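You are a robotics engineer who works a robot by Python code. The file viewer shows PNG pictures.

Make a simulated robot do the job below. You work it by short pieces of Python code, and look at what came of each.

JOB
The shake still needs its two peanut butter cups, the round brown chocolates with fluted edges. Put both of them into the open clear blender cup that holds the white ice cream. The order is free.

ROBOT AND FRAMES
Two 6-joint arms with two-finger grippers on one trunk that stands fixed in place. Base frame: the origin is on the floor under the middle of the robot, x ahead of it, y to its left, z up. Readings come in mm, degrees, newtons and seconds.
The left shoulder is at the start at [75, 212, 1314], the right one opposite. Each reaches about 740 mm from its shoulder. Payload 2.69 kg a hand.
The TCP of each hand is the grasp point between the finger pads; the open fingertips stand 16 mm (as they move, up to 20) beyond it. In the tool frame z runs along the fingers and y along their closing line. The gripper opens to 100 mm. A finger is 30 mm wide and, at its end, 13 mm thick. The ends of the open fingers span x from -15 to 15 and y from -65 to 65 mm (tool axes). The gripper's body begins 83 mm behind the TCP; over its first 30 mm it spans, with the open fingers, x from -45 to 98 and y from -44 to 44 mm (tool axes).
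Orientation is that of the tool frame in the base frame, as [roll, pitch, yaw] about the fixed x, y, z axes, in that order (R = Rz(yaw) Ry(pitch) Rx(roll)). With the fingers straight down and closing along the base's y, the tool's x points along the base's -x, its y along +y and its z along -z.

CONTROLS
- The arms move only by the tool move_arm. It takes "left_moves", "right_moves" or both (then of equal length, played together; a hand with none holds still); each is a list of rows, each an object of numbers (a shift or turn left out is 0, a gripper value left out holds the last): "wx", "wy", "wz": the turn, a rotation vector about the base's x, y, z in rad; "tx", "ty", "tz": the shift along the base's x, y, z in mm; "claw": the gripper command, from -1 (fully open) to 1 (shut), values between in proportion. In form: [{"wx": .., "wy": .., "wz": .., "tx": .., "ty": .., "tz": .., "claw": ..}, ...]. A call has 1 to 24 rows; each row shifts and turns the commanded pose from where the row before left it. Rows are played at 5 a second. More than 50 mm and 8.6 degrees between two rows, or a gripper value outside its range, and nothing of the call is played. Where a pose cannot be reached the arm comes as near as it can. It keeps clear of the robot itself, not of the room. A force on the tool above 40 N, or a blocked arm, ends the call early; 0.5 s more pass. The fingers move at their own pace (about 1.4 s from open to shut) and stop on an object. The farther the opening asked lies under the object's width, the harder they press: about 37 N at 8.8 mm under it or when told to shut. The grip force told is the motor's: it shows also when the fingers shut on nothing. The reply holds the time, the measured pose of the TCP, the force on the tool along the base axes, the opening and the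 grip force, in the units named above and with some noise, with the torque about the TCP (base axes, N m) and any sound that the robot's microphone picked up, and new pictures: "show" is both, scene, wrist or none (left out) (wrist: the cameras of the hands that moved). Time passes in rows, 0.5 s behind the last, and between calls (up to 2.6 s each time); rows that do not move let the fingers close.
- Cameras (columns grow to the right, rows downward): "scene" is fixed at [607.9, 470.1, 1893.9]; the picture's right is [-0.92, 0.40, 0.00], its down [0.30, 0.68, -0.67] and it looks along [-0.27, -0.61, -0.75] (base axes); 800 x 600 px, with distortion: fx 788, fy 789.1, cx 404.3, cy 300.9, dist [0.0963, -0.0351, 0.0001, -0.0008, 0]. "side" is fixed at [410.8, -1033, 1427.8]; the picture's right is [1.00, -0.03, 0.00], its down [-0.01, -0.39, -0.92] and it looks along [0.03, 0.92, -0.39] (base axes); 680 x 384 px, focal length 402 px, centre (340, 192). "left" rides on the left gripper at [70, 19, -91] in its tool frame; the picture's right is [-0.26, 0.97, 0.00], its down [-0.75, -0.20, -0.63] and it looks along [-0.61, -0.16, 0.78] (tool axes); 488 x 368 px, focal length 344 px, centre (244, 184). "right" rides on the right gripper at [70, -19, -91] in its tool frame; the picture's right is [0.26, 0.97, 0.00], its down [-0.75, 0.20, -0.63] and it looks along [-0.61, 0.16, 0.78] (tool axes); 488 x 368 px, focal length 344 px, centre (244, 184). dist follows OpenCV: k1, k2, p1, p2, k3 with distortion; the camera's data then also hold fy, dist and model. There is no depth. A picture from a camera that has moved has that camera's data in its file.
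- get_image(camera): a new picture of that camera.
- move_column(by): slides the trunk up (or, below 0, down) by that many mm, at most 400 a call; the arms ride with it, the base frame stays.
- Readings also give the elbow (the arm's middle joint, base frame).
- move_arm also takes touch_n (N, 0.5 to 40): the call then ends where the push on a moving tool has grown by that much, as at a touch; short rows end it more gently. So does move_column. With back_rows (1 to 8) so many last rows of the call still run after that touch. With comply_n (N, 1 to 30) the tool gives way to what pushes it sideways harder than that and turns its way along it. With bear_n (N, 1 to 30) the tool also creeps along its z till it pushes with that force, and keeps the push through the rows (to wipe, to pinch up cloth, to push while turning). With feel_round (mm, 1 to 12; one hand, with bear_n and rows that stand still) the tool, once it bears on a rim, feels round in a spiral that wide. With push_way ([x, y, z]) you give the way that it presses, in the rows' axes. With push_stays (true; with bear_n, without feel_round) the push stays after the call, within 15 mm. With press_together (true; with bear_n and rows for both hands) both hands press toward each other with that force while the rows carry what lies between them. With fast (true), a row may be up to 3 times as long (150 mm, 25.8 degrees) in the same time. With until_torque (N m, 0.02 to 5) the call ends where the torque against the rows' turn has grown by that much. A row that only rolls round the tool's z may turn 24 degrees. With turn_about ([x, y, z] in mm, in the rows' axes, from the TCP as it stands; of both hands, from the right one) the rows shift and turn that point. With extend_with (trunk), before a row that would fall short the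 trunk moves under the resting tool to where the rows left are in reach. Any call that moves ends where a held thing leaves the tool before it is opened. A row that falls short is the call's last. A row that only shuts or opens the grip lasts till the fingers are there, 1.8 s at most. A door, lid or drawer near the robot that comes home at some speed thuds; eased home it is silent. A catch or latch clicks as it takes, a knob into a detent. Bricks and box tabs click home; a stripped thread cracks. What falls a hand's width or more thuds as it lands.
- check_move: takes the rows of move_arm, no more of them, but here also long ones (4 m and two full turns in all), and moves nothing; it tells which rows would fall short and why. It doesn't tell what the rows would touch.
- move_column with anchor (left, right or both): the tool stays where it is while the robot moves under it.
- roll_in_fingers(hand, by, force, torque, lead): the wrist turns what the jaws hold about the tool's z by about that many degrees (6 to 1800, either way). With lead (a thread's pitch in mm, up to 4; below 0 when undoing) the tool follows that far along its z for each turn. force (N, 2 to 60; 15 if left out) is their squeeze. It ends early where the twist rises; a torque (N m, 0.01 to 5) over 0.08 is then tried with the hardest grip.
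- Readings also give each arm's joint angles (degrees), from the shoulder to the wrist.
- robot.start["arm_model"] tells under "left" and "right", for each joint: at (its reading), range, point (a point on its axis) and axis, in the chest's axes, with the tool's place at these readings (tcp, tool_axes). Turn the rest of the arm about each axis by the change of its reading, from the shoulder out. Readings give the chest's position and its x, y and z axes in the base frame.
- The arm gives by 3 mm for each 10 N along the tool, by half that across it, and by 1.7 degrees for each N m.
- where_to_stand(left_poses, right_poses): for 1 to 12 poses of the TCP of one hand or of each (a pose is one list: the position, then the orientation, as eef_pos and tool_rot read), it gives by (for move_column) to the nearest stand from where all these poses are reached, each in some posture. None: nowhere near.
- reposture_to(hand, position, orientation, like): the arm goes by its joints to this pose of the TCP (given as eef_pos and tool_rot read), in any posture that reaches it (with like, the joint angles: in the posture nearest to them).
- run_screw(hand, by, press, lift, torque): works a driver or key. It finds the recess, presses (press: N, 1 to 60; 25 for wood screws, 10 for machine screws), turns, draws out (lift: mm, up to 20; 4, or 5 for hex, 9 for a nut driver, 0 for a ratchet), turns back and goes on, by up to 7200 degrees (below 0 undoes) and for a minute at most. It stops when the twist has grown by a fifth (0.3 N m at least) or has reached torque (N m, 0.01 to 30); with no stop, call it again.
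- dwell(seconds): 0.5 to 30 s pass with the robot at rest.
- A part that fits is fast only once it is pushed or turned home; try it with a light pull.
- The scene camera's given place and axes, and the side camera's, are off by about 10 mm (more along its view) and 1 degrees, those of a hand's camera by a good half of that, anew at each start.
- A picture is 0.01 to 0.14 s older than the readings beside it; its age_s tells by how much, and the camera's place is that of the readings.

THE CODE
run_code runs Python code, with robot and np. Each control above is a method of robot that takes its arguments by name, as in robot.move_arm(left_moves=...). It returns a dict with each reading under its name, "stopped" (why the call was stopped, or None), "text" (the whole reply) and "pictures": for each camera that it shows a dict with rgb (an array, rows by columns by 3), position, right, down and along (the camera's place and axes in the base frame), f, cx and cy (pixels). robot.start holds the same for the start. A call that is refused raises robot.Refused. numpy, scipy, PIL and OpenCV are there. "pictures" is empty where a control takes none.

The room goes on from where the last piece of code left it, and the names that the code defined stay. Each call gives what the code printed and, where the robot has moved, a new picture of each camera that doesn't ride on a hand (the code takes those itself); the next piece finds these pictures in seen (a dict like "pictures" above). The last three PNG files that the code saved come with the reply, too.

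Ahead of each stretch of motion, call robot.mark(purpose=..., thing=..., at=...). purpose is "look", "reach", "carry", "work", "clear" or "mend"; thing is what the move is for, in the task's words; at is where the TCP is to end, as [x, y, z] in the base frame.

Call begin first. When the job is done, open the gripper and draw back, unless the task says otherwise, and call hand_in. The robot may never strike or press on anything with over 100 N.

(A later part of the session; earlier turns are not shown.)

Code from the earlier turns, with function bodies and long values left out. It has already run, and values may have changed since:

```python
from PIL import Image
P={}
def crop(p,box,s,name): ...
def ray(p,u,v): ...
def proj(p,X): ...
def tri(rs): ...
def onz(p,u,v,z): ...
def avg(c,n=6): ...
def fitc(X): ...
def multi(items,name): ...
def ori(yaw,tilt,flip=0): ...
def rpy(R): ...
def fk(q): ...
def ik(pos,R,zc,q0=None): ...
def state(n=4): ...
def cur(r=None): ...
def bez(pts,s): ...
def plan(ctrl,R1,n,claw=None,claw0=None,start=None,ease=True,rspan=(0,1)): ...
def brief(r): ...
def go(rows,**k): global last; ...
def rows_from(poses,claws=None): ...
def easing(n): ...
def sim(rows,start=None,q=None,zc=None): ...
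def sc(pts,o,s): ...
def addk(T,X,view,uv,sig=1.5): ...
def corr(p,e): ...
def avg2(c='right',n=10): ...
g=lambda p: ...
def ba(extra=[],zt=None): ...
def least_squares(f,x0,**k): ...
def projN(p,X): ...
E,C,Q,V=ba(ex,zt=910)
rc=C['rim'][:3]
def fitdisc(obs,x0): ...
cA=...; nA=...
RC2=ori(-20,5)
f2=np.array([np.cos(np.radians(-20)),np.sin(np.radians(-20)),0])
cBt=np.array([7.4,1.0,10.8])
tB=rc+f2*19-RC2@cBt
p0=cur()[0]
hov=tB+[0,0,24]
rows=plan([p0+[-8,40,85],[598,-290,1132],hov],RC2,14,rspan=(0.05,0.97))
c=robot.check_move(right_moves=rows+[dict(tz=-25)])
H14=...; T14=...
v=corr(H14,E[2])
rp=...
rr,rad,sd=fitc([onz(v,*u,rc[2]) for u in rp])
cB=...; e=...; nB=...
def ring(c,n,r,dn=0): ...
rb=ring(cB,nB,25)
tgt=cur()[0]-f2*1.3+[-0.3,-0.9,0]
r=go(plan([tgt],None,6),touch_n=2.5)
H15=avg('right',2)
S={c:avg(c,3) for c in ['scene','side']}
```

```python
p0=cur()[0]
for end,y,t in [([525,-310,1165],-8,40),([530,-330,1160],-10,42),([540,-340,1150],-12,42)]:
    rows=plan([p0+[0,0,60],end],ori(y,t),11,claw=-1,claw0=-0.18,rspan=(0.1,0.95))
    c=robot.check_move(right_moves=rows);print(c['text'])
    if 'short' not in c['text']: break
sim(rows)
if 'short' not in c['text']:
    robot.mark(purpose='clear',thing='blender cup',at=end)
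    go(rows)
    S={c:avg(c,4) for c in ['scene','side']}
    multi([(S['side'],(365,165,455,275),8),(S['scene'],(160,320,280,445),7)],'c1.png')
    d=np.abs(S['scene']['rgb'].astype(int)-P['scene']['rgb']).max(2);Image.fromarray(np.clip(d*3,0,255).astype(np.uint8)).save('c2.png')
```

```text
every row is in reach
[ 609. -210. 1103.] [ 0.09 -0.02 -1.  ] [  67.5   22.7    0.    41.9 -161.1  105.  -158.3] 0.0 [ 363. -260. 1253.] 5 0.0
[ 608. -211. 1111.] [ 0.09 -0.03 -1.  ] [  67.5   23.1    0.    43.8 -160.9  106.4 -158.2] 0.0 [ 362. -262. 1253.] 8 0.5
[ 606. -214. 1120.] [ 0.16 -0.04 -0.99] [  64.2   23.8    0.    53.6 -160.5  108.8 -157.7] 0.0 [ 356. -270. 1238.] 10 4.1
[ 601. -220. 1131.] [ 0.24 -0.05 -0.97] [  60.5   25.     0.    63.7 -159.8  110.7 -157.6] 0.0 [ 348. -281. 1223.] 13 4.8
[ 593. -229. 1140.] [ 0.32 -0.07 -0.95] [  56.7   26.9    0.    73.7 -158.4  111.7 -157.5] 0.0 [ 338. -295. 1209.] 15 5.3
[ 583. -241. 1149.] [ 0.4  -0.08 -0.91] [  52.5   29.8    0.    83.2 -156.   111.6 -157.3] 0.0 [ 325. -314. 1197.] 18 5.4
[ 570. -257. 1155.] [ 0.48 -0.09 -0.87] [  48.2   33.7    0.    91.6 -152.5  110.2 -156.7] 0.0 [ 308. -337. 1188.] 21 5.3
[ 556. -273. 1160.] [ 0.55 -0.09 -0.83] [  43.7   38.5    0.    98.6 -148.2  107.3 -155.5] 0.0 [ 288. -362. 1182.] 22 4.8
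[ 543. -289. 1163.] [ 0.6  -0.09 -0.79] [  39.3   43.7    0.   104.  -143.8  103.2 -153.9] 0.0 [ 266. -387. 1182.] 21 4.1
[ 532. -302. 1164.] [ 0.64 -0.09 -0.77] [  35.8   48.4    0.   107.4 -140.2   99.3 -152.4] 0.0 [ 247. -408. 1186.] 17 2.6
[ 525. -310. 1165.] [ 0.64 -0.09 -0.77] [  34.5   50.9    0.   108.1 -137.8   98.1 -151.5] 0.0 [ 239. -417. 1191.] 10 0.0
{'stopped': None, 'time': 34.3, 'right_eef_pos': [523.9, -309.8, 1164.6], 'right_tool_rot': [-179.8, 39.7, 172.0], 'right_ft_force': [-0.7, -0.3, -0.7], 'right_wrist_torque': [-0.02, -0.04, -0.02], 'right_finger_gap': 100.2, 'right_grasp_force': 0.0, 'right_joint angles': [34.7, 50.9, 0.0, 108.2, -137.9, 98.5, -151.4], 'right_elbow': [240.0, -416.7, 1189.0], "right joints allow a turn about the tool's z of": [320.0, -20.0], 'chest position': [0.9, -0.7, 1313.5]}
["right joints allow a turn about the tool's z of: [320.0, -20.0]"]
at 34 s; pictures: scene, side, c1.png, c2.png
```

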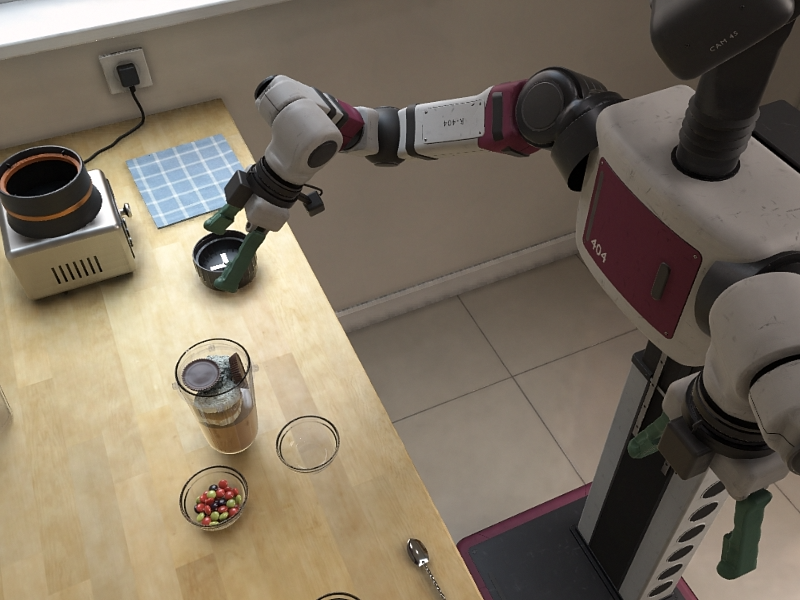

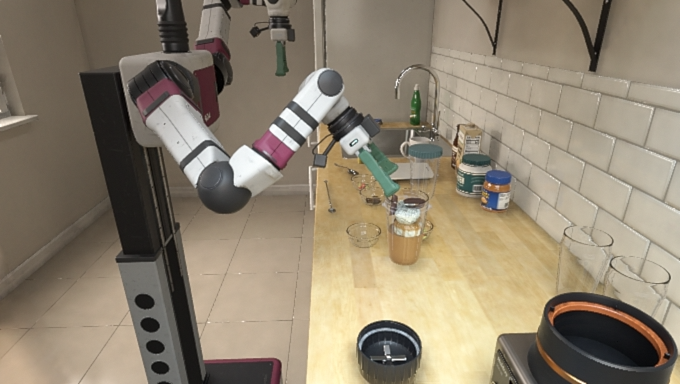

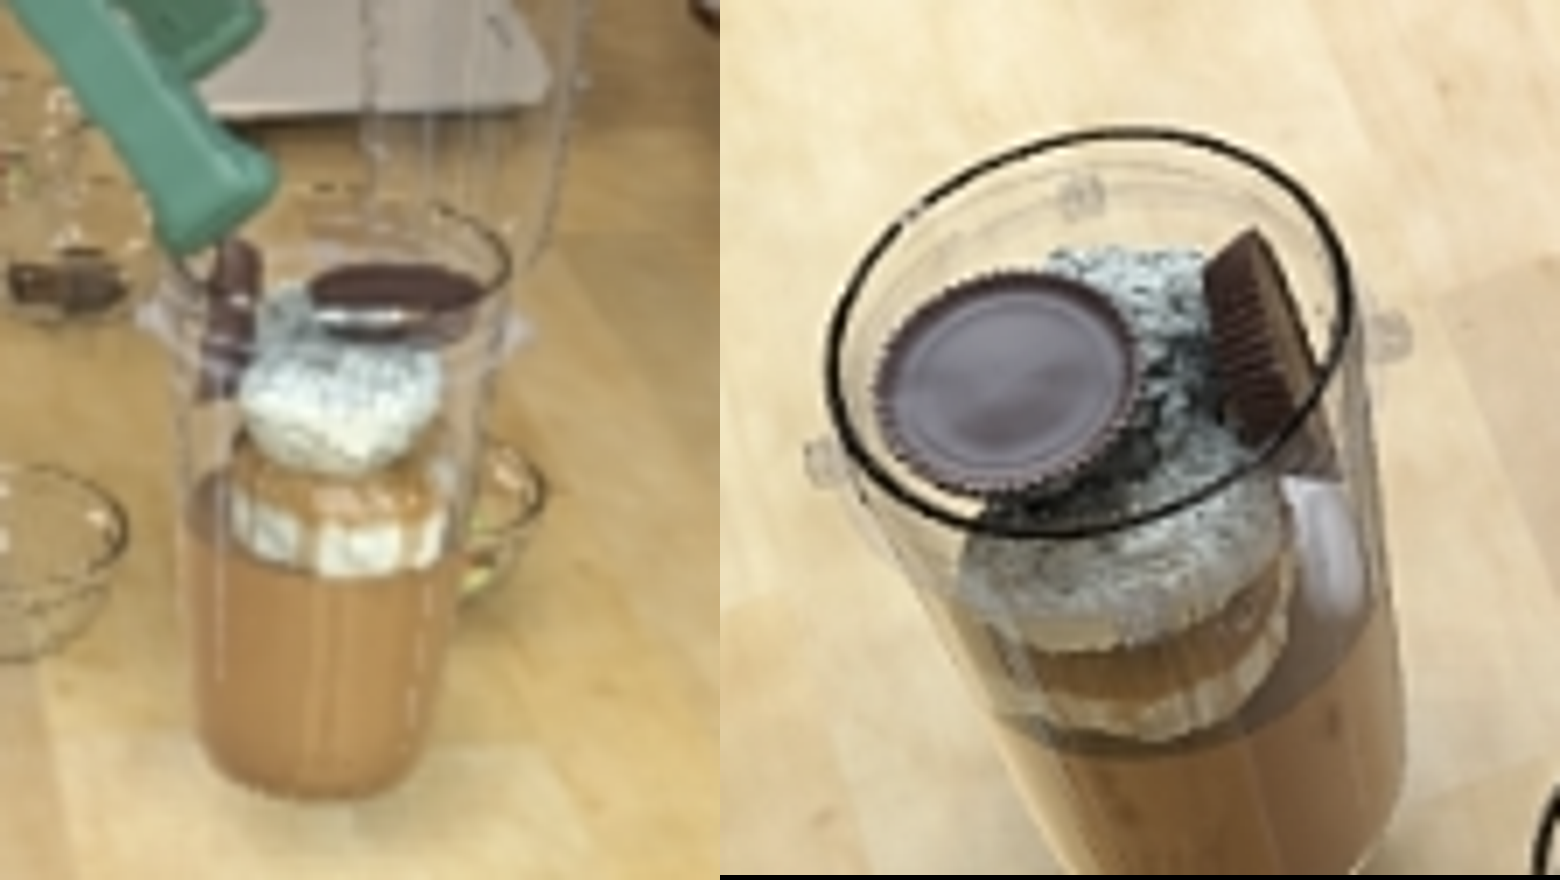

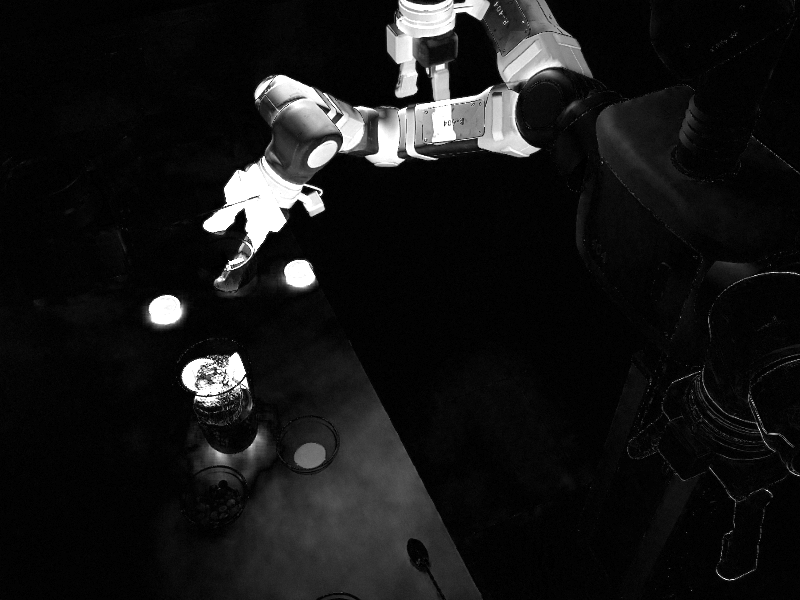

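Request:
hand_in()

```text
Handed in.
```

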